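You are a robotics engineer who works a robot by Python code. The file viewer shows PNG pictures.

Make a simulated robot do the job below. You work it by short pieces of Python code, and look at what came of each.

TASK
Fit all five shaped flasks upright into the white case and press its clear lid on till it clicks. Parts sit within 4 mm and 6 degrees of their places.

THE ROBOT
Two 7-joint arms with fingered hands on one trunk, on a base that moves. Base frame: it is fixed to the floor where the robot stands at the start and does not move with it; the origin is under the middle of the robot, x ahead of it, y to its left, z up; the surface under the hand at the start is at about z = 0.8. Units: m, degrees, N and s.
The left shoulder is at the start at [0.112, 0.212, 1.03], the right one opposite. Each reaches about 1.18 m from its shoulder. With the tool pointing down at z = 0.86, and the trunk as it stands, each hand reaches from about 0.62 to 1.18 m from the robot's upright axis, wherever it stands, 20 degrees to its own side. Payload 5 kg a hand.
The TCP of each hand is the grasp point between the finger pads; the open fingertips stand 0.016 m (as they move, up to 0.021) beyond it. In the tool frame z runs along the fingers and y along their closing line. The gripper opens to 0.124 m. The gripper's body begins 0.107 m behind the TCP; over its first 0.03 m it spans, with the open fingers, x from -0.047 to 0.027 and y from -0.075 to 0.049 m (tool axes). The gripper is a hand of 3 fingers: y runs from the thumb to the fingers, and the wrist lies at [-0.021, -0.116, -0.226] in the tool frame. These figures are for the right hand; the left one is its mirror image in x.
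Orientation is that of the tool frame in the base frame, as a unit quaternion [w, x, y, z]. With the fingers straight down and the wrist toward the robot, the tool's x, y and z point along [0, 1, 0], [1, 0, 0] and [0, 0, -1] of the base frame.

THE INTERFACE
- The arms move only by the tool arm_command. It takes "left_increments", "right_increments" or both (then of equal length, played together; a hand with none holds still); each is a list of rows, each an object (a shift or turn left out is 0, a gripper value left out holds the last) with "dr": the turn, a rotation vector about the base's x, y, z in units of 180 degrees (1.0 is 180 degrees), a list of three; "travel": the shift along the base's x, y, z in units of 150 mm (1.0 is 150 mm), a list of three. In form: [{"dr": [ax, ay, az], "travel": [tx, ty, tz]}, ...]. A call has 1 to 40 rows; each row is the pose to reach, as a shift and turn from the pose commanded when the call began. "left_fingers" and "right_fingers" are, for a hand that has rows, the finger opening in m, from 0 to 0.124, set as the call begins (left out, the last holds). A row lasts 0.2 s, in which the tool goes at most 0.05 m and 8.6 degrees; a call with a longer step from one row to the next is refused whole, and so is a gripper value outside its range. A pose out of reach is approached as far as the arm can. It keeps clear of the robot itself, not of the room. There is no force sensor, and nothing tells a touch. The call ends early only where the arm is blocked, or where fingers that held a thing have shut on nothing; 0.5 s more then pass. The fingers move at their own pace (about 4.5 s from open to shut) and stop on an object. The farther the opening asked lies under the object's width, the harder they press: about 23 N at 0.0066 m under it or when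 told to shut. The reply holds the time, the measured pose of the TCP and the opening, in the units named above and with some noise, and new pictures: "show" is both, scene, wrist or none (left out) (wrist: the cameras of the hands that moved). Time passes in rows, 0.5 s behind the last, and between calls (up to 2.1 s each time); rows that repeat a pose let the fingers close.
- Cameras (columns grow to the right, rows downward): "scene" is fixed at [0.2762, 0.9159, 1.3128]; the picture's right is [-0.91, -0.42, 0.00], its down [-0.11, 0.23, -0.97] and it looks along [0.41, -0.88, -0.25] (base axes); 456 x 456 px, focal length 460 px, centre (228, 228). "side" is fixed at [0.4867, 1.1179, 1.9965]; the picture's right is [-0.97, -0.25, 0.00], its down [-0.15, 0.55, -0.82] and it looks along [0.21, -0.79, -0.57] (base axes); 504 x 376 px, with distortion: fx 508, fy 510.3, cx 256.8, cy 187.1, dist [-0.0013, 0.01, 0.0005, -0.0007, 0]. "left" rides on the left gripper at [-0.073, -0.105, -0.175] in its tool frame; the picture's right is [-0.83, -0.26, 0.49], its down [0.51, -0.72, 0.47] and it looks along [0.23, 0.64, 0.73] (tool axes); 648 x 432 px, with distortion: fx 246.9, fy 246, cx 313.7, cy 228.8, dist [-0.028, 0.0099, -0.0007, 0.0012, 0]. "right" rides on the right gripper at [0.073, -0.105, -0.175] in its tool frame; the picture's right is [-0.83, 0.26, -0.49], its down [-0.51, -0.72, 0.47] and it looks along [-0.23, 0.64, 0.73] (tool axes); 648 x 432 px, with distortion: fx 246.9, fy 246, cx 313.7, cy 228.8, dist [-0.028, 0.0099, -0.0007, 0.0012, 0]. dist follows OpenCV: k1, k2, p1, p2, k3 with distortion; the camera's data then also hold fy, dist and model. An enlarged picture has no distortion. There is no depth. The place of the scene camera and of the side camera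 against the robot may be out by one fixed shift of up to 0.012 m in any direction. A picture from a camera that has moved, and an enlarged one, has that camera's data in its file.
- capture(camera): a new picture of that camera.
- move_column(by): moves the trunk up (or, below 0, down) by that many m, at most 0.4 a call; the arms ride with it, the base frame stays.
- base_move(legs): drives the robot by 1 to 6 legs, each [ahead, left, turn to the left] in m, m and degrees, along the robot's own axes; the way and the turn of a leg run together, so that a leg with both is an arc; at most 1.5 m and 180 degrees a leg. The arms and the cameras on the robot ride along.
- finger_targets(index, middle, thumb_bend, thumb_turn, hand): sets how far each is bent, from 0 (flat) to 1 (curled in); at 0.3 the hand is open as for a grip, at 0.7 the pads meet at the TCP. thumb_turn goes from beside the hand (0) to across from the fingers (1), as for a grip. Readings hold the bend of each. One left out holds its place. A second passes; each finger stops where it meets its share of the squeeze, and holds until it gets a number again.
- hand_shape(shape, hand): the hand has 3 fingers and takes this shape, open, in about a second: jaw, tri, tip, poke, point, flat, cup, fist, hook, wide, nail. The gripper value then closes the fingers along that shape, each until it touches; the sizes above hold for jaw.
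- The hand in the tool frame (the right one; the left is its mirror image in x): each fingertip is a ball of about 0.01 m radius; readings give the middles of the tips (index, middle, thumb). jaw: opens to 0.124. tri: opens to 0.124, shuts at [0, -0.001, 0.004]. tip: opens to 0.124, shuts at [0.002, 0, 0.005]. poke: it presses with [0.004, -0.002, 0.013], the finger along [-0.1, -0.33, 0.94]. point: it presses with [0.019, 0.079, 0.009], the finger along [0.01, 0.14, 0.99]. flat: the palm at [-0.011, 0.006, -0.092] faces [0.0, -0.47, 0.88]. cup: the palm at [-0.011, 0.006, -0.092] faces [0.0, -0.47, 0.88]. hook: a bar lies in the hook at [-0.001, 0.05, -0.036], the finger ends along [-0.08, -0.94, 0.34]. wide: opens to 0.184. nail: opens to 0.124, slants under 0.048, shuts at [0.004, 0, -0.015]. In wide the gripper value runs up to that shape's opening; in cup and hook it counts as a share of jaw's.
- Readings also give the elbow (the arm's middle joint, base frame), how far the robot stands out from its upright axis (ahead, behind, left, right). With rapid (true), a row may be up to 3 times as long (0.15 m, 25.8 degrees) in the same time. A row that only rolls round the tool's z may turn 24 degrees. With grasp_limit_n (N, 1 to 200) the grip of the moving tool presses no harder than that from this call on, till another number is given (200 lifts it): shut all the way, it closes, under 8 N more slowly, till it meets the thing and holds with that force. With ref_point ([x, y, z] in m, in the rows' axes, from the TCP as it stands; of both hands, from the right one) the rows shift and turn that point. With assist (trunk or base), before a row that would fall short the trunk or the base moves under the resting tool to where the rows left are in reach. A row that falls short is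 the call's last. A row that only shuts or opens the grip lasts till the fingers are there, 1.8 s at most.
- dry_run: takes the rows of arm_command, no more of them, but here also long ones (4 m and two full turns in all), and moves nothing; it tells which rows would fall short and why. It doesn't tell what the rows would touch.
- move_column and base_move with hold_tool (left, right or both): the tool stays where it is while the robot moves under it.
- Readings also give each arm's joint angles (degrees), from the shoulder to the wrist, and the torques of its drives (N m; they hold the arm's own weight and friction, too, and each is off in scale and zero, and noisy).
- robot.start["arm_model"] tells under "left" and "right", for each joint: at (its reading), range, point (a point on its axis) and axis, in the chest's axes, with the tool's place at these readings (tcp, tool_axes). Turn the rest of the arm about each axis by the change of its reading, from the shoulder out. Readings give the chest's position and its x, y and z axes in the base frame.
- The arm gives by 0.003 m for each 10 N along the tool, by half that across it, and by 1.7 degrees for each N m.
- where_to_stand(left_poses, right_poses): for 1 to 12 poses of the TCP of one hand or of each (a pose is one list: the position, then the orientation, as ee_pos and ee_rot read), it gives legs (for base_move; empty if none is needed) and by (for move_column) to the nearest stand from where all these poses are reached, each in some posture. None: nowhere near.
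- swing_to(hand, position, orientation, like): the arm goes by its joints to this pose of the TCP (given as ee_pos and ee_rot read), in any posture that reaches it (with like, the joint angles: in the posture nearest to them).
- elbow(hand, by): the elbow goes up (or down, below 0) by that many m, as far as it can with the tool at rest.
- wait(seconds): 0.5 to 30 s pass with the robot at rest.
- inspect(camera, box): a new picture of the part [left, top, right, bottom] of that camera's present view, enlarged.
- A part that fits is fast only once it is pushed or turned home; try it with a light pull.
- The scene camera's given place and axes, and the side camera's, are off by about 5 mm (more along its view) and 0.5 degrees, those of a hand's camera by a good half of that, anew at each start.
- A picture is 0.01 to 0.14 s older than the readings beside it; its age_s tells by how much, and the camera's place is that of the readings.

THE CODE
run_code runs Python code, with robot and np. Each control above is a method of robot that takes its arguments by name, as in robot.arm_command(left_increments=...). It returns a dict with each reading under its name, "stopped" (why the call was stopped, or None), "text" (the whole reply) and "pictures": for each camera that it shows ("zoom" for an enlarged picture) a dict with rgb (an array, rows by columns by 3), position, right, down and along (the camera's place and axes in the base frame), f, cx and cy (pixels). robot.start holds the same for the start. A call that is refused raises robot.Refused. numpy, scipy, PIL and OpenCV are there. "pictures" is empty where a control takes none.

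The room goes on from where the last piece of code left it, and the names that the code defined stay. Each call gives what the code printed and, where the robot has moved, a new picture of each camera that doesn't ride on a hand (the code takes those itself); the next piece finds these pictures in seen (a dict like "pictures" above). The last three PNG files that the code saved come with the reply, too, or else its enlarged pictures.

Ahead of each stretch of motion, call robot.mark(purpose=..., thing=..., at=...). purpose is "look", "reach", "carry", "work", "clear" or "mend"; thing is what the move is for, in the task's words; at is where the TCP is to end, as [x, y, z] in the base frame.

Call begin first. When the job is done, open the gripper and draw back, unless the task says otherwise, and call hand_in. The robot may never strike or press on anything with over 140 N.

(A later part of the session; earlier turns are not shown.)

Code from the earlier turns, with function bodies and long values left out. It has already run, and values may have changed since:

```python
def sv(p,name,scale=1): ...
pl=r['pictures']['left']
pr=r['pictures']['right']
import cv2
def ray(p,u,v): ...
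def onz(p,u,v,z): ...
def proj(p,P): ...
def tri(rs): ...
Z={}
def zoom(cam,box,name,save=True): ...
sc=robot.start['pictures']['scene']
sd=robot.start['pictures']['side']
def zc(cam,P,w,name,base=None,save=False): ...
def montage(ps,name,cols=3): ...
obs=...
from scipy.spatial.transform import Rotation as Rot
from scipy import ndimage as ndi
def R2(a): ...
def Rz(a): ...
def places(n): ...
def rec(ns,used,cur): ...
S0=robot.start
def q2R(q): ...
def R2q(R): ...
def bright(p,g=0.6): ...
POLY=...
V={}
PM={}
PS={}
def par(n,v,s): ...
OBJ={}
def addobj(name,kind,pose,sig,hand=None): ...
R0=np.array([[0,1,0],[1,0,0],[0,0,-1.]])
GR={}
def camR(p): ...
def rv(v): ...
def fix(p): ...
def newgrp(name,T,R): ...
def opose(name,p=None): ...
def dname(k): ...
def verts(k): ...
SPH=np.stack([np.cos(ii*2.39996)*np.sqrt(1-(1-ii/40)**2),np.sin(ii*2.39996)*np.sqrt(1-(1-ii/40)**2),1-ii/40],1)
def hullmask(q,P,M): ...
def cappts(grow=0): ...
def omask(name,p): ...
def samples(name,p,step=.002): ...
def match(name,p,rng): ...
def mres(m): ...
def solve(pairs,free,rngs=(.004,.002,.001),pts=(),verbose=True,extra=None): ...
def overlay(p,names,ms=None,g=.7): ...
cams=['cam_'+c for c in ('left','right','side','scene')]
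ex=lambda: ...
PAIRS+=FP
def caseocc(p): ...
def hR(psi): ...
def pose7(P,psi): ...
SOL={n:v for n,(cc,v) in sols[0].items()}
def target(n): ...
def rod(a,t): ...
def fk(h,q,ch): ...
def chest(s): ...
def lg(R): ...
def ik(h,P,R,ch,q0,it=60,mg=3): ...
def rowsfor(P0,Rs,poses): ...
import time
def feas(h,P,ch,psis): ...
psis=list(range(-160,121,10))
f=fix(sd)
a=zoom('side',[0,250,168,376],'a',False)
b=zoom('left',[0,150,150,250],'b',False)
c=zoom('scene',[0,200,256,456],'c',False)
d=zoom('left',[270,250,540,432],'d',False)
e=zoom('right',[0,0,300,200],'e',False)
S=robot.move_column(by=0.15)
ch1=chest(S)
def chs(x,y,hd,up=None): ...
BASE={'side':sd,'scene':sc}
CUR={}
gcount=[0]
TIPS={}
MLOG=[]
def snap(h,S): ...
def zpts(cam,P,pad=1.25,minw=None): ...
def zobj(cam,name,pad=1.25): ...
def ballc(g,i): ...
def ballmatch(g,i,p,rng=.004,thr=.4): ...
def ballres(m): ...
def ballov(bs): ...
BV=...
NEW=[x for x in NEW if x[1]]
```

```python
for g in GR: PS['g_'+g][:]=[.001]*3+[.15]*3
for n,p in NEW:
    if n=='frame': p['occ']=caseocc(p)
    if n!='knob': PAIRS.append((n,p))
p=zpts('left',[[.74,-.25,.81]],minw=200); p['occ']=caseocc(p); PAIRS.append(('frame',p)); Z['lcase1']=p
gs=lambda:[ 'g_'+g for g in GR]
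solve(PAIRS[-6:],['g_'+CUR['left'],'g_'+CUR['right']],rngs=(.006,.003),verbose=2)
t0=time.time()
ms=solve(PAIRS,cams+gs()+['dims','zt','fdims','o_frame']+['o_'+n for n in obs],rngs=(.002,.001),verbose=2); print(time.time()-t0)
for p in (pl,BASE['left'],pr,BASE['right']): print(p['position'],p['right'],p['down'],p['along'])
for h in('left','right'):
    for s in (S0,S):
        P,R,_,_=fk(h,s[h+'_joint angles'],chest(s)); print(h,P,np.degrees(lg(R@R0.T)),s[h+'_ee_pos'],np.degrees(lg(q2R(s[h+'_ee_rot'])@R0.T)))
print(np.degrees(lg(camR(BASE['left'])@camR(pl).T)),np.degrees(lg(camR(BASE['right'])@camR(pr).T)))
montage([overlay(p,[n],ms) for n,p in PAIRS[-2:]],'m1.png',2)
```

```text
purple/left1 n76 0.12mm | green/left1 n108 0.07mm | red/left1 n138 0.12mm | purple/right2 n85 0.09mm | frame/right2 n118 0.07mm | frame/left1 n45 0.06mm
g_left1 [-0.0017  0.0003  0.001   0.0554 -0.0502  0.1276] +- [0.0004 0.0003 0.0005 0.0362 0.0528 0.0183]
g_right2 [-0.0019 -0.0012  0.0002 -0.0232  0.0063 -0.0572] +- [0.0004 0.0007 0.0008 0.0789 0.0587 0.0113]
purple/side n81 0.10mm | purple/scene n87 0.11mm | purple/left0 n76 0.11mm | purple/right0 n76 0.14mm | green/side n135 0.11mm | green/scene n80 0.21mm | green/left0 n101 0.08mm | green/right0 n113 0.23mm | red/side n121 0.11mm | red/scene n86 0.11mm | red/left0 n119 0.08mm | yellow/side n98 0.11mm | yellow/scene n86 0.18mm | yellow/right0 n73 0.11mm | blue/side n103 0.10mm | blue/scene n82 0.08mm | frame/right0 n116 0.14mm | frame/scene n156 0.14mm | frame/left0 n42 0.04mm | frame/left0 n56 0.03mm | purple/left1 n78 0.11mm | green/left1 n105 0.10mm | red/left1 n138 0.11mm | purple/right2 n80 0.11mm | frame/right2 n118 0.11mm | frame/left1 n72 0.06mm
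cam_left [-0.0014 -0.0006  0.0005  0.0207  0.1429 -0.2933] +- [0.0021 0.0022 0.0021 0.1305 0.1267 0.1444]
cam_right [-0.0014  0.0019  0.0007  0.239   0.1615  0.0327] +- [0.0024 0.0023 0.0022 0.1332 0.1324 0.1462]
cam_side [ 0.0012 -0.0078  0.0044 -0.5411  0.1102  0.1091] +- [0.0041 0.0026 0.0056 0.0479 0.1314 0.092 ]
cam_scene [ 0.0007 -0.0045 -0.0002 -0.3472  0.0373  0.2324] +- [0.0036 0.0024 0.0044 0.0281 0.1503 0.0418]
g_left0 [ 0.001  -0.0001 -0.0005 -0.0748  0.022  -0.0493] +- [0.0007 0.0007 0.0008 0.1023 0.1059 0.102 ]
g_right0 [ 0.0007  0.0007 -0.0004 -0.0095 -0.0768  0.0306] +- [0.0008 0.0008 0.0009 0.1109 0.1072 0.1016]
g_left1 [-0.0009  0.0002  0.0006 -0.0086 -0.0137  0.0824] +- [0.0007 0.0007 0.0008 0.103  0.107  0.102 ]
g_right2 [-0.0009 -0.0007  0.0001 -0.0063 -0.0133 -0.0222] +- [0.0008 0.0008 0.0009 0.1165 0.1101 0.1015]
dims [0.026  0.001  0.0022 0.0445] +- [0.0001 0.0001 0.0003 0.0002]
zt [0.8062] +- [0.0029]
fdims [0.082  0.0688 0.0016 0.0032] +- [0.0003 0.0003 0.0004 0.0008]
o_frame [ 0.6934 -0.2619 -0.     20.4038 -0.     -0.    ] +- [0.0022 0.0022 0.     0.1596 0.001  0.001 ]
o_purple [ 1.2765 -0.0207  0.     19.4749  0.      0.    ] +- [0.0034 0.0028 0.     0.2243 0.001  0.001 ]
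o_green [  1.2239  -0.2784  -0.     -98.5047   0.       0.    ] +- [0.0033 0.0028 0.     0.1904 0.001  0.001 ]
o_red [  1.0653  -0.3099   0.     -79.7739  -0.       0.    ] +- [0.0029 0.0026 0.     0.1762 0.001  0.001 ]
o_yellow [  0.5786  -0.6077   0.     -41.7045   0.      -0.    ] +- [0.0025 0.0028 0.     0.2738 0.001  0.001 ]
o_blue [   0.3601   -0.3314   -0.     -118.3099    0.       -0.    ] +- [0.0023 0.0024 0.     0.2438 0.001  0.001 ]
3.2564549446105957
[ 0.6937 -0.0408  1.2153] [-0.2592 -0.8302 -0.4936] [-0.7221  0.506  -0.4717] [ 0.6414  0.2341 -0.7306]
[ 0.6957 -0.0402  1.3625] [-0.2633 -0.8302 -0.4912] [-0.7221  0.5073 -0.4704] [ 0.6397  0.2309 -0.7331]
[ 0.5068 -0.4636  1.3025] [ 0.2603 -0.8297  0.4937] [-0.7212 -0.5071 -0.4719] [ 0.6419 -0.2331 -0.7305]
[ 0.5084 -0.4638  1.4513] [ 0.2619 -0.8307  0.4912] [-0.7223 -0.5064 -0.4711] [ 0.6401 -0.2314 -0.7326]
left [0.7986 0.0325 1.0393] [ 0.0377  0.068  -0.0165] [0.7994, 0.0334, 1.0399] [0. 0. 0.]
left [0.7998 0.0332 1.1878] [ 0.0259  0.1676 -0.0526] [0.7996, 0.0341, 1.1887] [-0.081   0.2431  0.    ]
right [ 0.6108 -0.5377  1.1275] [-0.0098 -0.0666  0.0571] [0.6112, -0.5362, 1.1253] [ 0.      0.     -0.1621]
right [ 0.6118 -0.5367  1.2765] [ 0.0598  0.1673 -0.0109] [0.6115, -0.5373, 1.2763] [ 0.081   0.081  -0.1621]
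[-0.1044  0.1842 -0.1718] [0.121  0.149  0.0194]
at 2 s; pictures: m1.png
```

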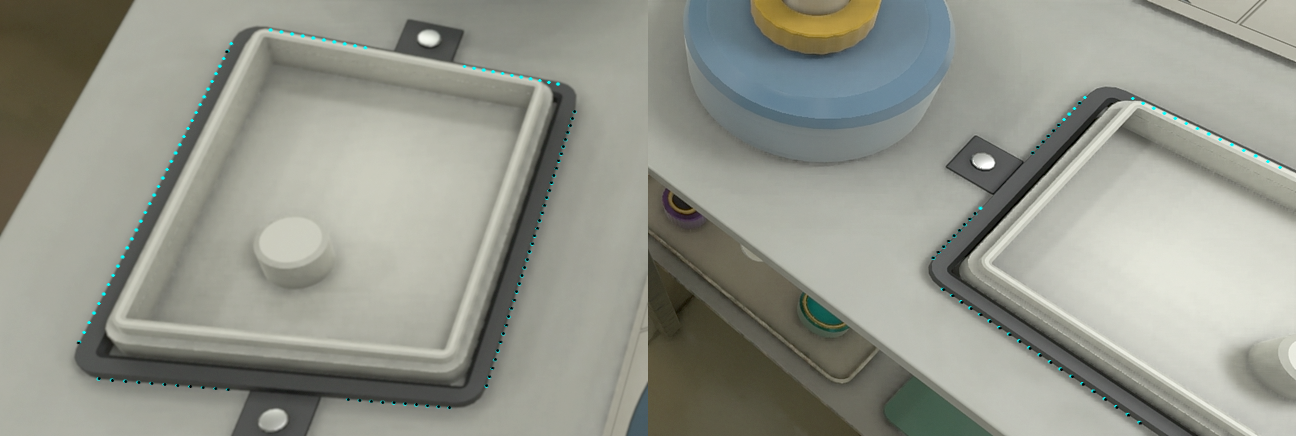

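```python
MP=dict(left=np.array([-.0732,-.1048,-.175]),right=np.array([.0732,-.1048,-.175])); MR=dict(left=rv([-31.82,-48.95,-144.05]),right=rv([-31.82,48.95,144.05]))
def fuse(h,T,R,p):
    R2_=camR(p)@MR[h].T; R=Rot.from_matrix([R,R2_]).mean().as_matrix()
    return (T+p['position']-R@MP[h])/2,R
for g,h,p in [('left0','left',pl),('right0','right',pr),('left1','left',Z['left1']),('right2','right',Z['right2'])]:
    GR[g]=fuse(h,*GR[g],p); PS['g_'+g][:]=[.0007]*3+[.08]*3
def newgrp(name,T,R): GR[name]=(np.array(T),np.array(R)); par('g_'+name,[0]*6,[.0007]*3+[.08]*3)
SS={}
def snap(h,S):
    gcount[0]+=1; g=h+str(gcount[0]); T=np.array(S[h+'_ee_pos']); R=q2R(S[h+'_ee_rot'])
    p=robot.capture(camera=h)['pictures'][h]; p['cam']=h; p['grp']=g
    MLOG.append((h,R.T@(p['position']-T),R.T@camR(p)))
    newgrp(g,*fuse(h,T,R,p)); TIPS[g]=np.array(S[h+'_fingertips']); BASE[h]=p; CUR[h]=g; Z[g]=p; SS[g]=S
    return p
def gpose(g):
    T,R=GR[g]; v=V['g_'+g]; return T+v[:3],rv(v[3:])@R
def rv(v):
    v=np.radians(v); t=np.sqrt(v@v)
    return rod(v/t,t) if t>1e-12 else np.eye(3)
def Rz(a): a=np.radians(a); c,s=np.cos(a),np.sin(a); return np.array([[c,-s,0],[s,c,0],[0,0,1.]])
def fix(p):
    c=p['cam']; v=V['cam_'+c]
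    if p.get('grp'):
        T,Rt=gpose(p['grp']); o=T+Rt@MP[c]; R=Rt@MR[c]
    else:
        if p.get('R') is None: p['R']=camR(p)
        o=np.array(p['position'],float); R=p['R']
    o=o+R@v[:3]; R=R@rv(v[3:])
    q=dict(p); q.update(position=o,right=R[:,0],down=R[:,1],along=R[:,2]); return q
BV=[BV[0],BV[3],BV[4],BV[5]]
BM=[]
def rematch_balls(rng):
    BM[:]=[ballmatch(g,i,p,rng) for g,I,p in BV for i in I]
def ballextra():
    out=[]
    for m in BM:
        r=ballres(m); out.append(np.sign(r)*2*np.sqrt(np.log1p((r/2)**2))/(2.0*np.hypot(.7,.0002/m['mpp'])))
    return np.concatenate(out)
world=lambda:cams+gs()+['dims','zt','fdims','o_frame','rball']+['o_'+n for n in obs]
for rng in (.008,.003,.0015):
    rematch_balls(rng); ms=solve(PAIRS,world(),rngs=(max(.001,rng/2),),extra=ballextra,verbose=rng<.002)
montage([ballov([m for m in BM if m['p'] is p]) for g,I,p in BV],'m1.png',2)
```

```text
purple/side n81 0.10mm | purple/scene n87 0.11mm | purple/left0 n77 0.10mm | purple/right0 n76 0.12mm | green/side n136 0.11mm | green/scene n80 0.19mm | green/left0 n101 0.09mm | green/right0 n113 0.23mm | red/side n121 0.13mm | red/scene n86 0.11mm | red/left0 n120 0.08mm | yellow/side n98 0.10mm | yellow/scene n86 0.15mm | yellow/right0 n73 0.12mm | blue/side n103 0.10mm | blue/scene n81 0.10mm | frame/right0 n114 0.13mm | frame/scene n152 0.14mm | frame/left0 n40 0.03mm | frame/left0 n56 0.03mm | purple/left1 n77 0.09mm | green/left1 n105 0.09mm | red/left1 n138 0.10mm | purple/right2 n81 0.10mm | frame/right2 n116 0.11mm | frame/left1 n64 0.02mm
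cam_left [ 0.0015 -0.0026  0.0045 -0.0443  0.0929 -0.4208] +- [0.0004 0.0005 0.0009 0.0895 0.0776 0.0778]
cam_right [ 0.0015  0.0005  0.0052  0.2358  0.1423 -0.1057] +- [0.0004 0.0004 0.0006 0.0778 0.0814 0.0848]
cam_side [-0.0004 -0.0065  0.0049 -0.5402  0.0447  0.0522] +- [0.0028 0.0017 0.0027 0.0472 0.0815 0.0513]
cam_scene [-0.0001 -0.0016  0.0011 -0.3498 -0.0472  0.2078] +- [0.0023 0.001  0.002  0.0279 0.0868 0.0233]
dims [0.0261 0.001  0.0023 0.0447] +- [0.0001 0.0001 0.0003 0.0002]
zt [0.8016] +- [0.0011]
fdims [0.0822 0.069  0.0019 0.0038] +- [0.0002 0.0001 0.0004 0.0007]
o_frame [ 0.6973 -0.2644 -0.     20.4744 -0.     -0.    ] +- [0.0006 0.0005 0.     0.0925 0.001  0.001 ]
rball [0.0093 0.0099 0.0106] +- [0.0002 0.0002 0.0003]
o_purple [ 1.2816 -0.0217  0.     19.5502  0.      0.    ] +- [0.0015 0.0008 0.     0.182  0.001  0.001 ]
o_green [  1.2292  -0.2803  -0.     -98.4133   0.      -0.    ] +- [0.0013 0.0007 0.     0.1395 0.001  0.001 ]
o_red [  1.0702  -0.312    0.     -79.6988  -0.       0.    ] +- [0.001  0.0006 0.     0.1176 0.001  0.001 ]
o_yellow [  0.5827  -0.6116   0.     -41.6401   0.       0.    ] +- [0.0006 0.0008 0.     0.2433 0.001  0.001 ]
o_blue [   0.3633   -0.3348   -0.     -118.2113    0.        0.    ] +- [0.0006 0.0009 0.     0.2126 0.001  0.001 ]
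at 2 s; pictures: m1.png
```

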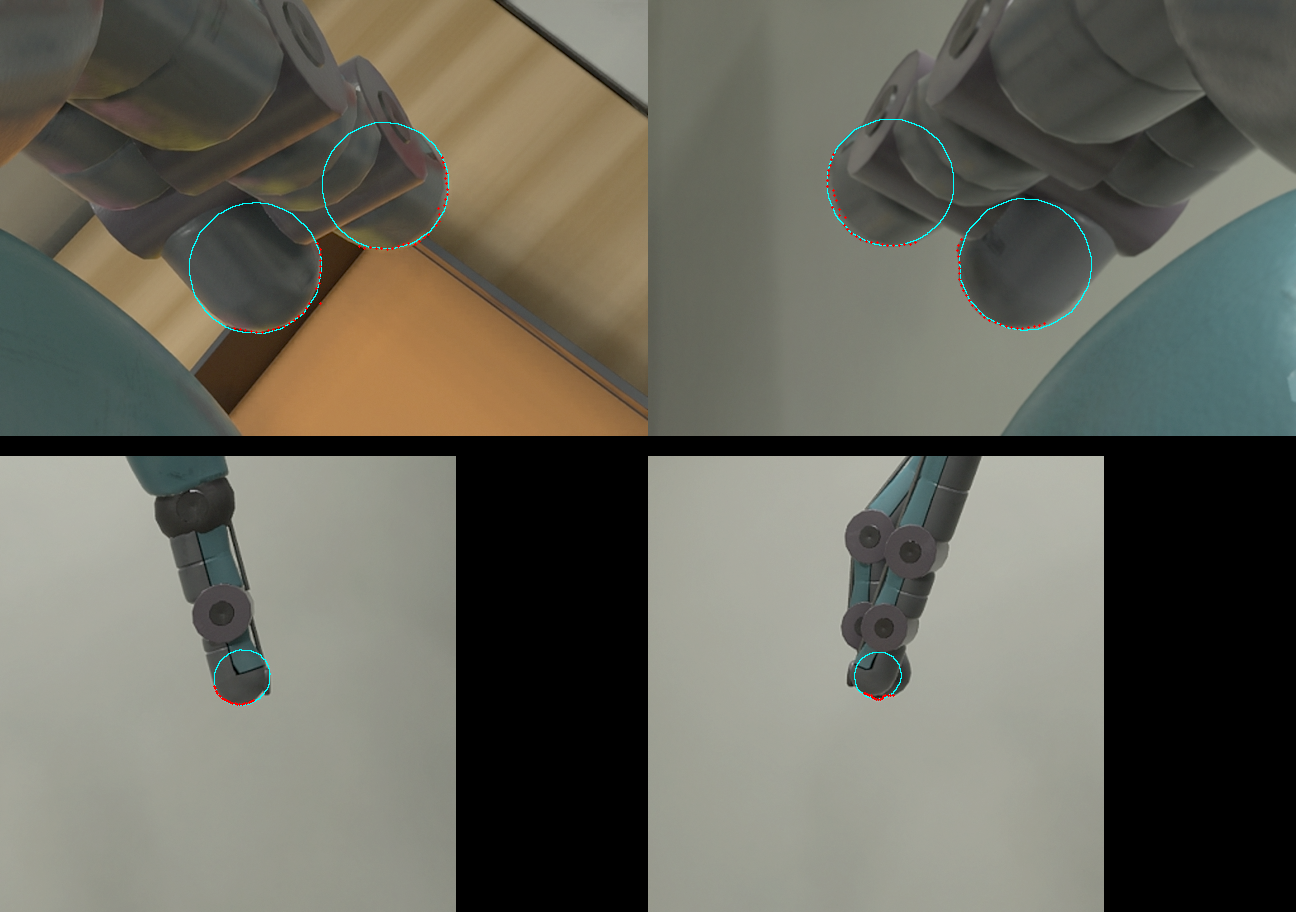

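```python
robot.mark(purpose='reach',thing='purple soap flask',at=[1.281,-0.022,0.865])
S=robot.base_move(legs=[[0.17,0.327,-48]]); print(S['text'])
snap('left',S); snap('right',S)
montage([BASE['left'],BASE['right']],'m1.png',2)
```

```text
clock: 6.2
left_ee_pos: [0.8283, -0.3603, 1.1901]
left_ee_rot: [0.0, 0.937, 0.348, -0.001]
left_finger_gap: 0.1235
left_shape: jaw
left_bend: [0.3, 0.3, 0.3, 0.97]
left_fingertips: [[-0.0091, 0.0712, 0.004], [0.0155, 0.072, 0.0052], [0.0, -0.0718, 0.0023]]
left_joint angles: [109.2, 17.8, -40.8, 96.8, 41.8, -115.1, 46.3]
left_joint torques: [64.24, 0.83, 14.85, 5.37, -1.2, 1.66, 0.08]
left_elbow: [0.8897, 0.0321, 1.1065]
right_ee_pos: [0.2732, -0.592, 1.2785]
right_ee_rot: [0.0, 0.937, 0.348, 0.0]
right_finger_gap: 0.124
right_shape: jaw
right_bend: [0.3, 0.3, 0.3, 0.97]
right_fingertips: [[0.0085, 0.0706, 0.0042], [-0.0165, 0.0719, 0.0049], [-0.0003, -0.0713, 0.0015]]
right_joint angles: [39.1, 108.9, 17.6, 102.9, 103.6, -74.0, 18.6]
right_joint torques: [16.5, 33.64, 14.71, -3.84, 0.0, 1.15, 0.2]
right_elbow: [-0.1573, -0.2817, 1.343]
trunk travel left (down, up): [-0.37, 0.194]
robot x, y, heading: [0.2808, 0.2238, -49.2]
stands out: [0.895, 0.28, 0.425, 0.747]
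chest position: [0.3248, 0.1719, 1.1864]
chest axes: [[0.5568, -0.6457, -0.5225], [0.7574, 0.653, 0.0002], [0.3411, -0.3958, 0.8527]]
at 6 s; pictures: scene, side, m1.png
```

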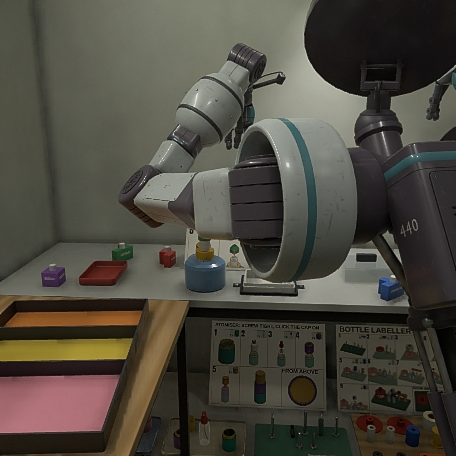

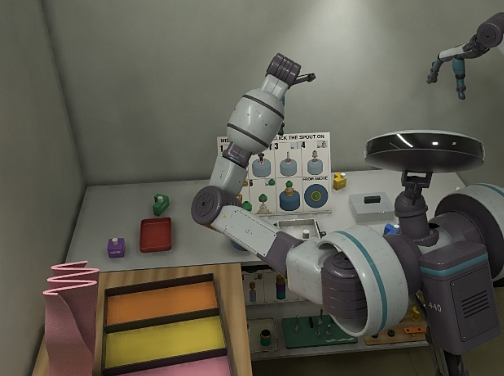

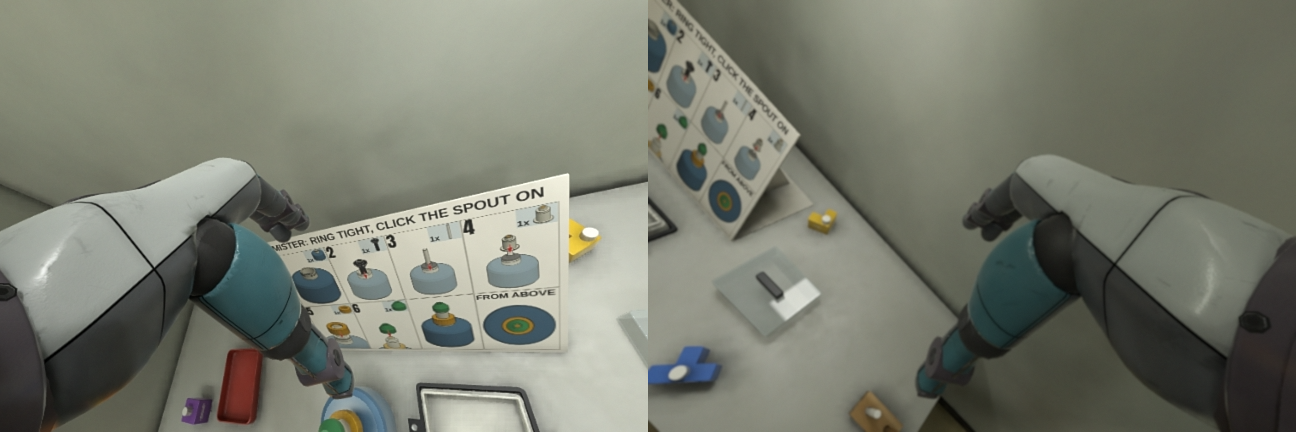

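```python
NEW=[(n,zobj(h,n)) for h,ns in (('left',['purple','yellow','frame']),('right',['yellow','blue']),('side',['frame'])) for n in ns]
NEW=[x for x in NEW if x[1]]
for n,p in NEW:
    if n=='frame': p['occ']=caseocc(p)
PAIRS+=[x for x in NEW if x[1]['cam']!='side']
solve(NEW[:-1],['g_'+CUR['left'],'g_'+CUR['right']],rngs=(.006,.003),verbose=2)
ms=solve(PAIRS,world(),rngs=(.002,.001),extra=ballextra,verbose=2)
X,e=tri([ray(fix(Z['side_lid']),889-648,131),ray(fix(Z['scene_lid']),1507-1296,144),ray(fix(BASE['right']),770-648,286)]); print(X,e)
V['o_knob'][:3]=X-[0,0,V['zt'][0]+.02]; PM['o_knob'][:3]=V['o_knob'][:3]
pk=zobj('right','knob',3.8); KP=[('knob',p) for p in (Z['side_lid'],Z['scene_lid'],pk,Z['right_lid'])]
mk=solve(KP,['o_knob','kdims'],rngs=(.006,.003,.001))
montage([overlay(p,[n],ms) for n,p in NEW],'m1.png'); montage([overlay(p,[n],mk) for n,p in KP],'m2.png',2)
```

```text
purple/left3 n94 0.11mm | yellow/left3 n23 0.09mm | yellow/right4 n110 0.26mm | blue/right4 n92 0.28mm
g_left3 [-0.0001  0.0006  0.001   0.1139 -0.1065 -0.0523] +- [0.0005 0.0005 0.0002 0.0547 0.0521 0.0132]
g_right4 [ 0.0009 -0.0005  0.0018  0.2348  0.041  -0.0492] +- [0.0004 0.0005 0.0003 0.0521 0.0491 0.0198]
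purple/side n86 0.11mm | purple/scene n90 0.10mm | purple/left0 n81 0.07mm | purple/right0 n85 0.12mm | green/side n141 0.10mm | green/scene n84 0.22mm | green/left0 n108 0.09mm | green/right0 n118 0.23mm | red/side n130 0.19mm | red/scene n91 0.12mm | red/left0 n127 0.09mm | yellow/side n107 0.11mm | yellow/scene n93 0.14mm | yellow/right0 n77 0.13mm | blue/side n109 0.12mm | blue/scene n85 0.09mm | frame/right0 n114 0.14mm | frame/scene n152 0.14mm | frame/left0 n40 0.04mm | frame/left0 n56 0.04mm | purple/left1 n83 0.10mm | green/left1 n112 0.08mm | red/left1 n145 0.12mm | purple/right2 n85 0.07mm | frame/right2 n118 0.10mm | frame/left1 n68 0.01mm | purple/left3 n90 0.09mm | yellow/left3 n23 0.05mm | yellow/right4 n114 0.22mm | blue/right4 n93 0.21mm
cam_left [ 0.0013 -0.0028  0.0044 -0.0793  0.1304 -0.3172] +- [0.0004 0.0004 0.0008 0.0705 0.0679 0.0632]
cam_right [ 0.0019 -0.0001  0.0053  0.1253  0.0515 -0.0358] +- [0.0004 0.0004 0.0006 0.0688 0.0707 0.0662]
cam_side [-0.0019 -0.0068  0.0064 -0.5611  0.1095  0.0643] +- [0.0024 0.0014 0.0022 0.0387 0.0689 0.0382]
cam_scene [-0.0011 -0.0016  0.002  -0.3631  0.0135  0.2115] +- [0.0019 0.001  0.0017 0.0249 0.0695 0.018 ]
g_left0 [ 0.0006  0.0003 -0.0005 -0.0639  0.0131 -0.0046] +- [0.0005 0.0005 0.0005 0.0529 0.0592 0.048 ]
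g_right0 [-0.0001 -0.     -0.0005 -0.0059 -0.0974  0.031 ] +- [0.0004 0.0005 0.0006 0.0604 0.0577 0.0482]
g_left1 [-0.0001  0.0002  0.     -0.0142 -0.0266  0.0353] +- [0.0005 0.0005 0.0005 0.054  0.0598 0.0481]
g_right2 [-0.0009 -0.0005 -0.0001 -0.0459  0.0207 -0.0124] +- [0.0005 0.0005 0.0005 0.0621 0.0544 0.0485]
g_left3 [ 0.      0.0003  0.0004  0.0619 -0.0376 -0.008 ] +- [0.0006 0.0006 0.0005 0.0657 0.0627 0.0497]
g_right4 [ 0.0004 -0.0002  0.0006  0.1078  0.0116 -0.0161] +- [0.0006 0.0006 0.0005 0.0666 0.0635 0.0546]
dims [0.0261 0.0011 0.0018 0.0445] +- [0.0001 0.0001 0.0002 0.0001]
zt [0.8015] +- [0.001]
fdims [0.0821 0.069  0.0021 0.0043] +- [0.0001 0.0001 0.0003 0.0006]
o_frame [ 0.6968 -0.2641  0.     20.4137 -0.     -0.    ] +- [0.0006 0.0004 0.     0.0771 0.001  0.001 ]
rball [0.0093 0.0099 0.0104] +- [0.0002 0.0002 0.0003]
o_purple [ 1.2808 -0.0223  0.     19.4611  0.      0.    ] +- [0.0013 0.0008 0.     0.1409 0.001  0.001 ]
o_green [  1.2282  -0.2806  -0.     -98.506    0.       0.    ] +- [0.0012 0.0007 0.     0.1251 0.001  0.001 ]
o_red [  1.0694  -0.3122   0.     -79.77    -0.       0.    ] +- [0.0009 0.0005 0.     0.1042 0.001  0.001 ]
o_yellow [  0.582   -0.6112   0.     -41.6026   0.       0.    ] +- [0.0005 0.0006 0.     0.1656 0.001  0.001 ]
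o_blue [   0.363    -0.3347   -0.     -118.2841   -0.       -0.    ] +- [0.0005 0.0006 0.     0.1237 0.001  0.001 ]
[ 0.4553 -0.4701  0.8708] [0.0014889109812284862, 0.0017944579875971464, 0.00323027169836962]
knob/side n76 0.12mm | knob/scene n76 0.09mm | knob/right4 n78 0.25mm | knob/right0 n40 0.50mm
o_knob [ 0.4565 -0.47    0.0465 21.1159 -0.     -0.    ] +- [0.0001 0.0001 0.0002 0.2443 0.001  0.001 ]
kdims [0.0299 0.0081 0.0035 0.024 ] +- [0.0001 0.0001 0.0005 0.0003]
at 6 s; pictures: m1.png, m2.png
```

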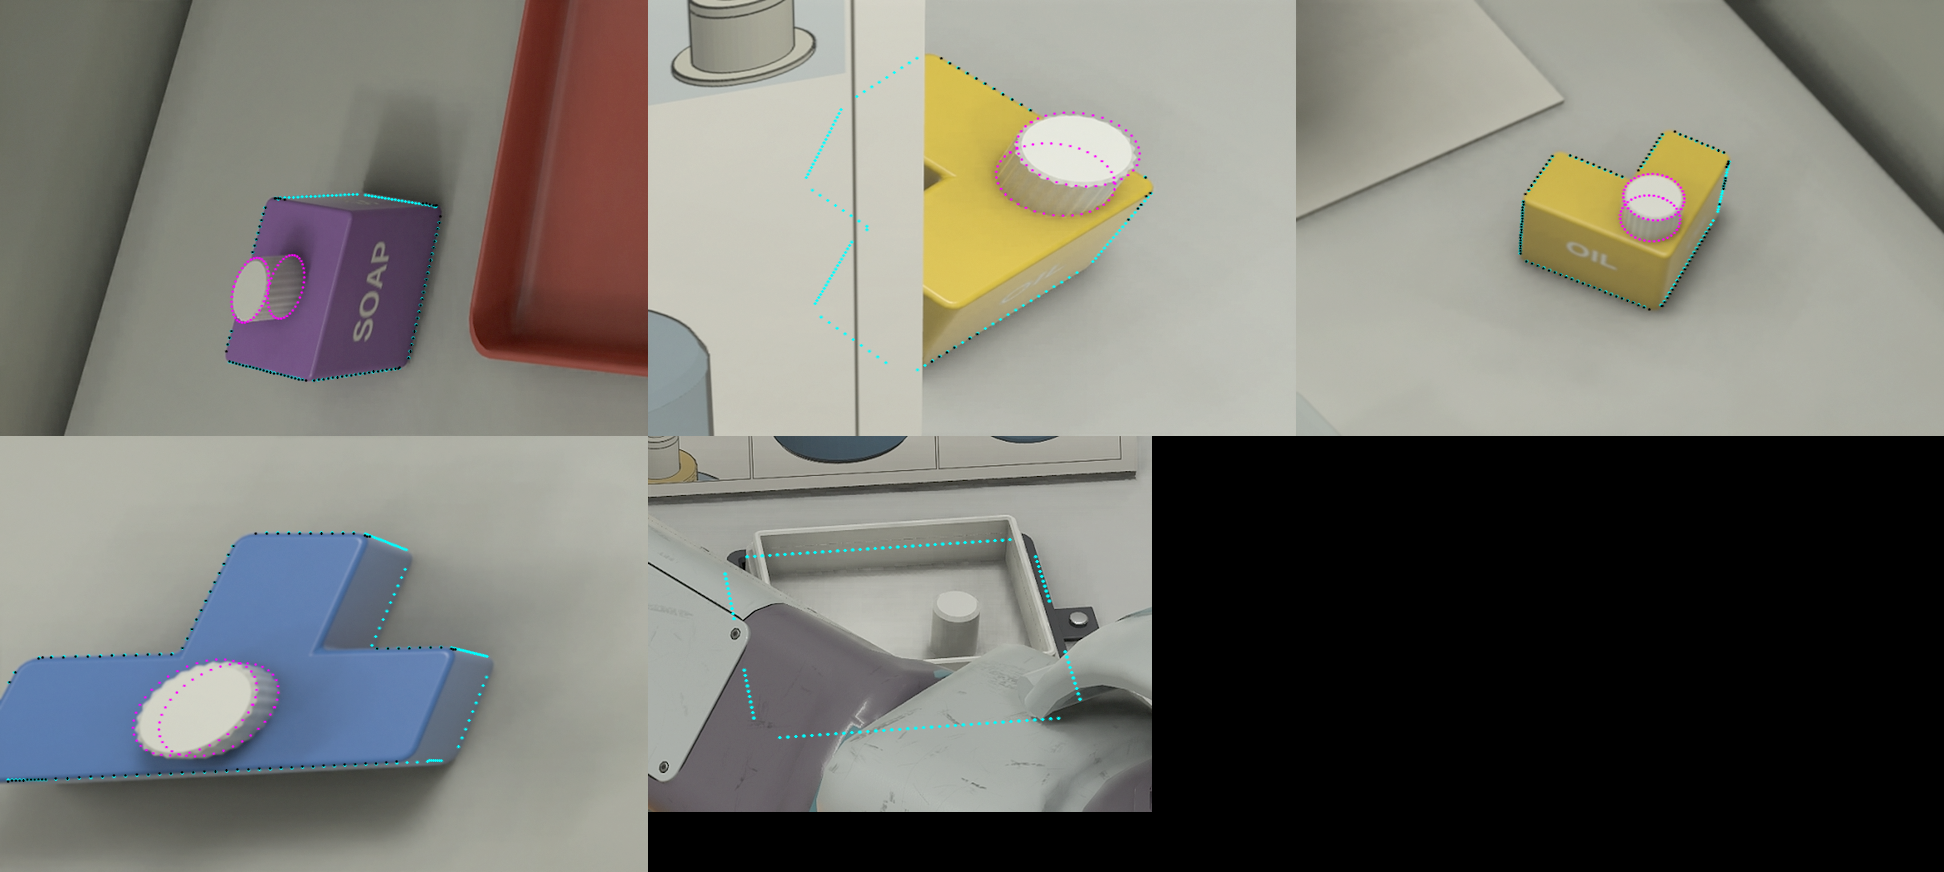

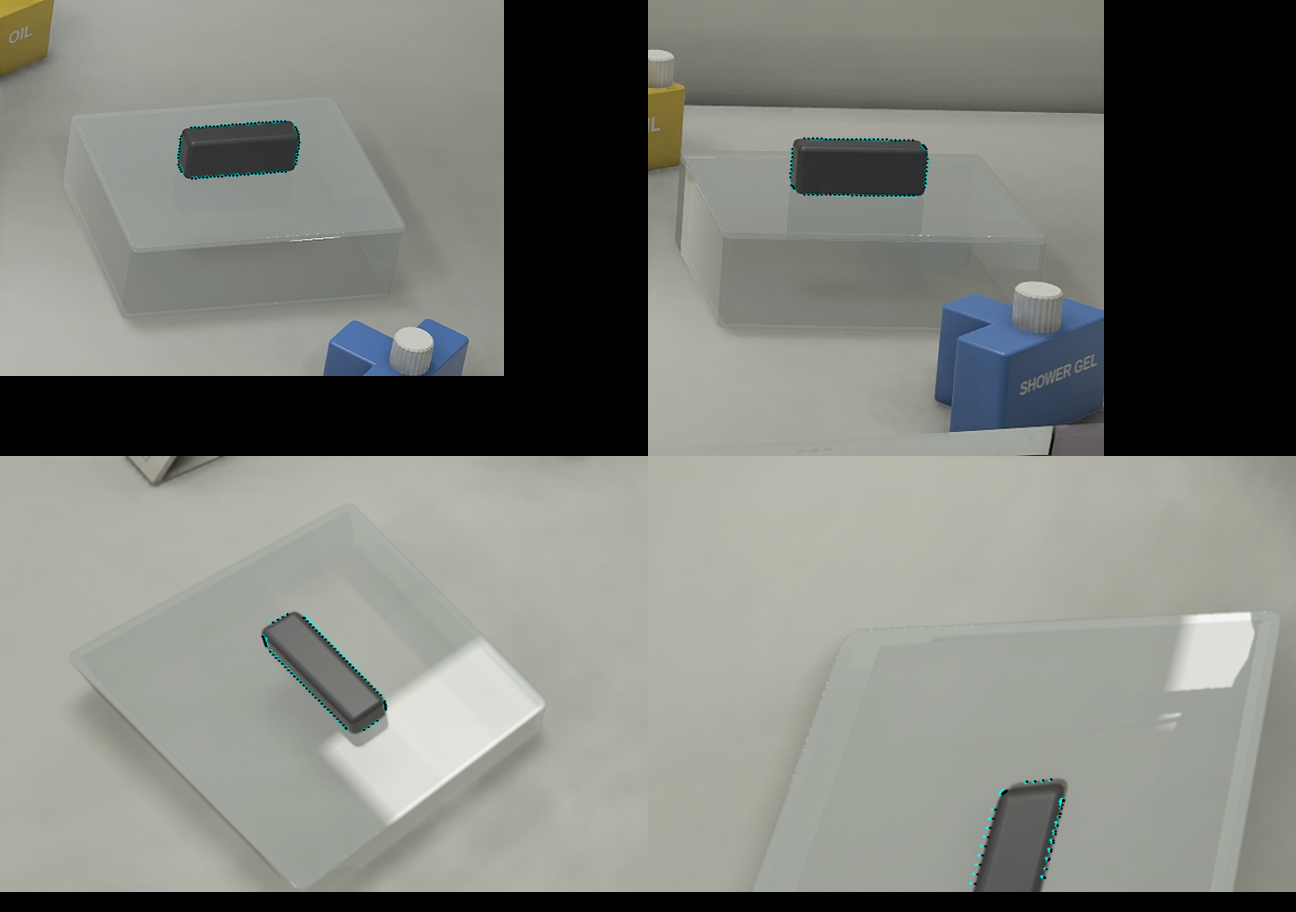

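```python
p=zpts('left',[[.715,-.31,.81]],minw=170); p['occ']=caseocc(p); PAIRS.append(('frame',p)); Z['lcase3']=p
ms=solve(PAIRS,world(),rngs=(.002,.001),extra=ballextra,verbose=False); print(V['fdims'],V['o_frame'],V['zt'])
montage([overlay(p,['frame'],ms)],'m1.png',1)
CMD={h:gpose(CUR[h]) for h in('left','right')}
for h in CMD:
    R=CMD[h][1]; CMD[h]=(CMD[h][0],hR(np.degrees(np.arctan2(R[1,1],R[0,1]))))
def psiof(R): return float(np.degrees(np.arctan2(R[1,1],R[0,1])))
def mkpath(h,wps,vmax=.042,wmax=7.5,acc=.014,blend=.05,vend=None):
    P=[CMD[h][0]]+[np.array(w[0],float) for w in wps]; Rs=[CMD[h][1]]+[hR(w[1]) if np.isscalar(w[1]) else w[1] for w in wps]
    X=np.array([np.r_[p,np.degrees(lg(R@Rs[0].T))*vmax/wmax] for p,R in zip(P,Rs)])
    nrm=lambda d:np.maximum(np.linalg.norm(d[...,:3],axis=-1),np.linalg.norm(d[...,3:],axis=-1))
    D=[X[0]]
    for i in range(1,len(X)-1):
        a,b=X[i-1]-X[i],X[i+1]-X[i]; A=X[i]+a*min(.5,blend/nrm(a)); B=X[i]+b*min(.5,blend/nrm(b))
        for t in np.linspace(0,1,12): D.append((1-t)**2*A+2*t*(1-t)*X[i]+t*t*B)
    D=np.array(D+[X[-1]]); s=np.r_[0,np.cumsum(nrm(np.diff(D,axis=0)))]; L=s[-1]
    for n in range(1,200):
        k=np.arange(n); v=np.minimum(vmax,acc*np.minimum(k+1,n-k))
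        if v.sum()>=L: break
    ss=np.cumsum(v)*L/v.sum(); Y=np.stack([np.interp(ss,s,D[:,j]) for j in range(6)],1); Y[-1]=X[-1]
    return [(y[:3],rv(y[3:]*wmax/vmax)@Rs[0]) for y in Y]
def brief(S,h):
    print('stopped',S['stopped'],'t',S['clock'],'pos',S[h+'_ee_pos'],'cmd',CMD[h][0],'rot err',np.degrees(lg(q2R(S[h+'_ee_rot'])@CMD[h][1].T)).round(2),'gap',S[h+'_finger_gap'],'\n tips',S[h+'_fingertips'],S[h+'_bend'],'\n q',S[h+'_joint angles'],'tau',S[h+'_joint torques'],'elbow',S[h+'_elbow'],'chest',S['chest position'])
    known=set(S0.keys()); 
    for k in S:
        if k not in known: print(' *',k,S[k])
def go(h,wps,fingers=None,dry=False,hold=0,limit=None,**kw):
    global S
    ps=mkpath(h,wps,**kw); ps+=[ps[-1]]*hold; rows=rowsfor(*CMD[h],ps)
    r=robot.dry_run(**{h+'_increments':rows})
    if dry or 'every row' not in r['text']: print(len(rows),'rows:',r['text']); return False
    a={h+'_increments':rows}
    if fingers is not None: a[h+'_fingers']=fingers
    if limit is not None: a['grasp_limit_n']=limit
    S=robot.arm_command(**a); CMD[h]=ps[-1]; brief(S,h)
    if S['stopped']: print(S['text']); CMD[h]=(np.array(S[h+'_ee_pos']),q2R(S[h+'_ee_rot']))
    return not S['stopped']
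XO=dict(left=.003,right=-.0035)
def graspP(h,n,psi,dz=0):
    return np.r_[V['o_'+n][:2],V['zt'][0]+.045+.018+dz]-hR(psi)@[XO[h],0,0]
W=[([1.15,-.11,1.13],-42),(graspP('left','purple',-40,.12),-40),(graspP('left','purple',-40,.035),-40)]
go('left',W,dry=True,blend=.1)
```

```text
[0.0821 0.069  0.0022 0.0044] [ 0.6972 -0.2638  0.     20.4263 -0.     -0.    ] [0.8009]
19 rows: every row is in reach
left fingertips at the last pose, as now bent (base frame): [[1.33, -0.077, 0.894], [1.346, -0.058, 0.893], [1.226, 0.022, 0.896]]
at 6 s; pictures: scene, side, m1.png
```

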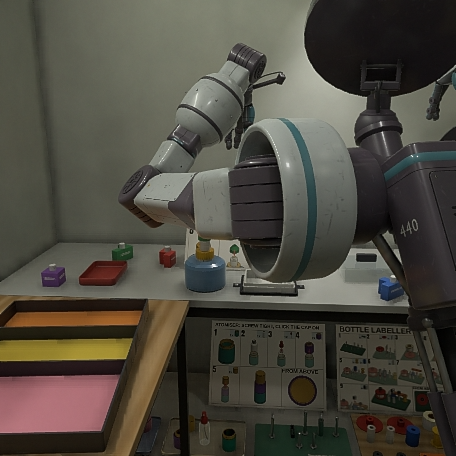

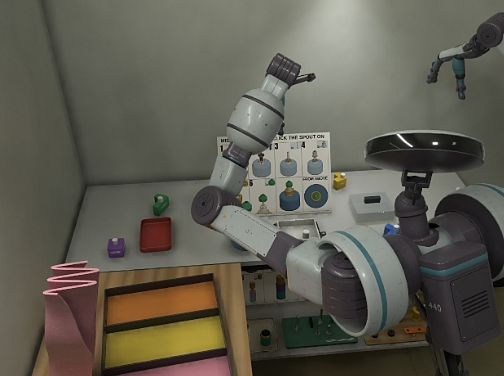

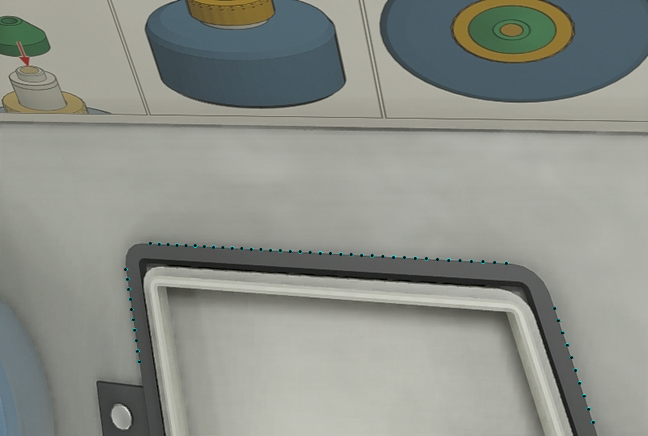

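```python
def grid3(a,b,c,n=12): return np.array([np.array(a)+s*(np.array(b)-a)+t*(np.array(c)-a) for s in np.linspace(0,1,2*n) for t in np.linspace(0,1,n)])
f3=fix(BASE['left']); f4=fix(BASE['right'])
ctr=tri([ray(f3,568,175),ray(f4,800-648,135),ray(fix(sd),330,132),ray(fix(pr),319,285.5)]); ctl=tri([ray(fix(pr),310,87.5),ray(fix(sd),217,136)]); cbr=onz(f3,566,352,.801); cbl=onz(fix(Z['left1']),496,188,.801)
print(ctr,ctl,cbr,cbl,onz(f4,812-648,206,.801))
mt=tri([ray(fix(pr),279/2,177/2),ray(fix(pl),1026/2,293/2)])[0]; print(mt)
an=np.linspace(0,6.28,20)
OBS=dict(card=grid3(cbr,cbl,ctr[0]),mister=np.concatenate([np.stack([mt[0]+r*np.cos(an),mt[1]+r*np.sin(an),0*an+z],1) for r,z in[(.06,.82),(.06,.85),(.06,.88),(.03,.915),(.022,.955),(.008,.97)]]),cloth=np.array([[1.02,.42,z] for z in np.linspace(.9,1.3,9)]))
def segd(P,a,b):
    t=np.clip((P-a)@(b-a)/((b-a)@(b-a)),0,1); return np.linalg.norm(P-a-t[:,None]*(b-a),axis=1).min()
def sim(h,wps,q=None,gap=.05,held=False,**kw):
    q=np.array(S[h+'_joint angles'] if q is None else q); ch=chest(S); best={}; ez=9; sx=1 if h=='right' else -1; bad=0
    for P,R in mkpath(h,wps,**kw):
        q,ok,ps=ik(h,P,R,ch,q,mg=0); ez=min(ez,ps[3][2]); bad+=not ok; T=lambda x,y,z:P+R@[sx*x,y,z]
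        segs=dict(upper=(ps[1],ps[3],.07),fore=(ps[3],ps[5],.08),palm=(ps[6],T(-.01,.02,-.11),.04),fing=(T(-.004,.035,-.1),T(-.004,gap/2+.025,-.02),.026),tip=(T(-.004,gap/2+.01,0),T(0,-gap/2-.01,0),.022),thumb=(T(0,-.045,-.12),T(0,-gap/2-.01,0),.02),cam=(T(.073,-.105,-.175),T(0,-.1,-.2),.025))
        if held: segs['held']=(T(0,0,.03),T(0,0,.04),.045)
        for o,Q in OBS.items():
            for k,(a,b,r) in segs.items():
                d=segd(Q,a,b)-r
                if d<best.get(o,(9,))[0]: best[o]=(round(float(d),3),k)
    print('sim: bad',bad,'min elbow z %.3f'%ez,'end elbow',ps[3],'q',q.round(0),best); return q
sim('left',W,blend=.1)
```

```text
(array([ 0.6469, -0.5686,  1.0658]), [0.00183865284806549, 0.0012410954234252365, 0.0011317053947391845, 0.0006130053213798796]) (array([ 1.0427, -0.429 ,  1.0671]), [0.0014643372668701005, 0.0014643372668704834]) [ 0.5979 -0.4277  0.801 ] [ 1.0107 -0.3019  0.801 ] [ 0.6595 -0.6027  0.801 ]
[ 0.8686 -0.1967  0.9677]
sim: bad 0 min elbow z 0.992 end elbow [0.9299 0.388  0.9919] q [ 74.  56. -21.  81.  51. -74.  13.] {'card': (0.15, 'tip'), 'mister': (0.178, 'fore'), 'cloth': (0.009, 'fore')}
at 6 s; pictures: none, as the robot has not moved
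```

```python
l=fix(pl); f=fix(sd)
for uv in [(0,193),(28,198),(55,207),(0,208),(39,212),(0,230)]:
    o,d=ray(l,*uv); print(uv,'bearing',np.degrees(np.arctan2(d[1],d[0])).round(1),'elev',np.degrees(np.arcsin(d[2])).round(1))
for z in (1.15,1.2,1.25,1.3,1.35):
    out=[]
    for u,v in [(152,50),(260,35),(297,60),(288,97),(130,127)]:
        P=onz(f,u/3,250+v/3,z); d=P-l['position']; out.append((P[:2].round(3).tolist(),round(float(np.degrees(np.arctan2(d[1],d[0]))),1)))
    print(z,out)
for psi in(-70,-40,-20,0,20,45):
    W=[([1.15,-.11,1.13],(psi*2-49)/3),(graspP('left','purple',psi,.12),psi),(graspP('left','purple',psi,.0),psi)]
    print(psi); q=sim('left',W,blend=.1)
```

```text
(0, 193) bearing 48.9 elev -1.0
(28, 198) bearing 48.1 elev -3.4
(55, 207) bearing 47.7 elev -6.5
(0, 208) bearing 50.8 elev -2.0
(39, 212) bearing 49.4 elev -5.4
(0, 230) bearing 53.6 elev -3.5
1.15 [([1.181, 0.392], 41.9), ([1.108, 0.355], 44.2), ([1.066, 0.373], 48.5), ([1.053, 0.41], 52.0), ([1.151, 0.467], 48.4)]
1.2 [([1.141, 0.434], 47.1), ([1.072, 0.4], 49.9), ([1.032, 0.416], 54.0), ([1.02, 0.451], 57.0), ([1.112, 0.505], 52.9)]
1.25 [([1.1, 0.476], 52.3), ([1.035, 0.444], 55.3), ([0.998, 0.46], 59.2), ([0.987, 0.493], 61.8), ([1.073, 0.543], 57.4)]
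1.3 [([1.059, 0.519], 57.3), ([0.999, 0.489], 60.5), ([0.964, 0.503], 64.1), ([0.954, 0.534], 66.2), ([1.035, 0.581], 61.7)]
1.35 [([1.019, 0.561], 62.1), ([0.963, 0.533], 65.4), ([0.93, 0.547], 68.6), ([0.92, 0.575], 70.3), ([0.996, 0.619], 65.8)]
-70
sim: bad 0 min elbow z 0.979 end elbow [0.9282 0.3664 0.979 ] q [ 74.  52. -17.  70.  69. -74. -26.] {'card': (0.15, 'tip'), 'mister': (0.177, 'fore'), 'cloth': (0.018, 'fore')}
-40
sim: bad 0 min elbow z 0.979 end elbow [0.9236 0.3911 0.9792] q [ 71.  55. -21.  80.  50. -71.  13.] {'card': (0.15, 'tip'), 'mister': (0.178, 'fore'), 'cloth': (0.009, 'fore')}
-20
sim: bad 0 min elbow z 0.984 end elbow [0.9273 0.3842 0.9842] q [ 73.  55. -26.  83.  39. -77.  38.] {'card': (0.15, 'tip'), 'mister': (0.18, 'fore'), 'cloth': (0.013, 'fore')}
0
sim: bad 0 min elbow z 0.995 end elbow [0.9358 0.3635 0.9955] q [ 78.  54. -34.  83.  31. -86.  59.] {'card': (0.15, 'tip'), 'mister': (0.181, 'fore'), 'cloth': (0.019, 'fore')}
20
sim: bad 0 min elbow z 1.018 end elbow [0.9476 0.3343 1.0175] q [ 86.  53. -44.  79.  29. -96.  79.] {'card': (0.15, 'tip'), 'mister': (0.182, 'fore'), 'cloth': (0.032, 'fore')}
45
sim: bad 0 min elbow z 1.079 end elbow [0.9661 0.2934 1.079 ] q [ 102.   51.  -67.   70.   40. -104.  104.] {'card': (0.15, 'tip'), 'mister': (0.184, 'fore'), 'cloth': (0.051, 'fore')}
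at 6 s; pictures: none, as the robot has not moved
```

```python
for psi in(50,60,70):
    W=[([1.13,-.16,1.12],psi-25),(graspP('left','purple',psi,.12),psi),(graspP('left','purple',psi,.0),psi)]
    print(psi); q=sim('left',W,blend=.1); go('left',W,dry=True,blend=.1)
```

```text
50
sim: bad 0 min elbow z 1.110 end elbow [0.9732 0.2843 1.1254] q [ 112.   52.  -85.   67.   52. -101.  113.] {'card': (0.149, 'tip'), 'mister': (0.183, 'tip'), 'cloth': (0.06, 'fore')}
21 rows: every row is in reach
left fingertips at the last pose, as now bent (base frame): [[1.338, 0.025, 0.859], [1.319, 0.041, 0.858], [1.239, -0.079, 0.861]]
60
sim: bad 0 min elbow z 1.111 end elbow [0.9739 0.2577 1.1551] q [ 119.   49.  -97.   62.   61. -101.  122.] {'card': (0.149, 'tip'), 'mister': (0.183, 'tip'), 'cloth': (0.082, 'fore')}
22 rows: every row is in reach
left fingertips at the last pose, as now bent (base frame): [[1.329, 0.034, 0.859], [1.308, 0.046, 0.858], [1.25, -0.086, 0.861]]
70
sim: bad 0 min elbow z 1.112 end elbow [0.9711 0.2285 1.1758] q [ 123.   45. -106.   56.   71. -102.  129.] {'card': (0.149, 'tip'), 'mister': (0.184, 'fore'), 'cloth': (0.108, 'fore')}
23 rows: every row is in reach
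left fingertips at the last pose, as now bent (base frame): [[1.319, 0.041, 0.859], [1.295, 0.049, 0.858], [1.261, -0.09, 0.861]]
at 6 s; pictures: scene, side
```

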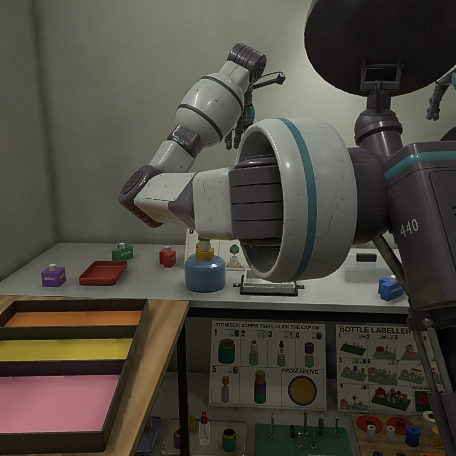

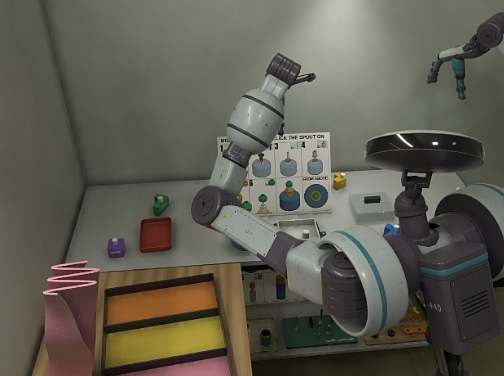

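```python
psi=60
robot.mark(purpose='reach',thing='purple soap flask',at=graspP('left','purple',psi).tolist())
W=[([1.13,-.16,1.12],psi-25),(graspP('left','purple',psi,.12),psi),(graspP('left','purple',psi,.03),psi)]
go('left',W,fingers=.036,blend=.1)
snap('left',S); p=zobj('left','purple',1.8); g=CUR['left']
pb=zpts('left',[ballc(g,i)[0] for i in range(3)],pad=2); ps_=zpts('scene',graspP('left','purple',psi,.01),minw=60)
montage([BASE['left'],overlay(p,['purple']),ballov([ballmatch(g,i,pb) for i in range(3)]),ballov([ballmatch(g,i,ps_) for i in range(3)])],'m1.png',2)
```

```text
stopped None t 10.7 pos [1.2859, -0.0234, 0.893] cmd [ 1.2842 -0.0232  0.8939] rot err [ 0.    0.   -0.02] gap 0.0362 
 tips [[-0.0078, 0.0268, 0.0046], [0.0158, 0.0276, 0.0053], [0.0001, -0.0289, 0.0036]] [0.59, 0.58, 0.58, 1.0] 
 q [128.0, 47.7, -110.7, 62.3, 70.3, -98.4, 122.8] tau [66.19, -4.93, 16.51, -4.03, -1.78, -0.64, -0.09] elbow [0.9718, 0.2529, 1.2023] chest [0.3259, 0.1718, 1.1845]
 * left joints allow a turn about the tool's z of [190.0, -50.0]
at 11 s; pictures: scene, side, m1.png
```

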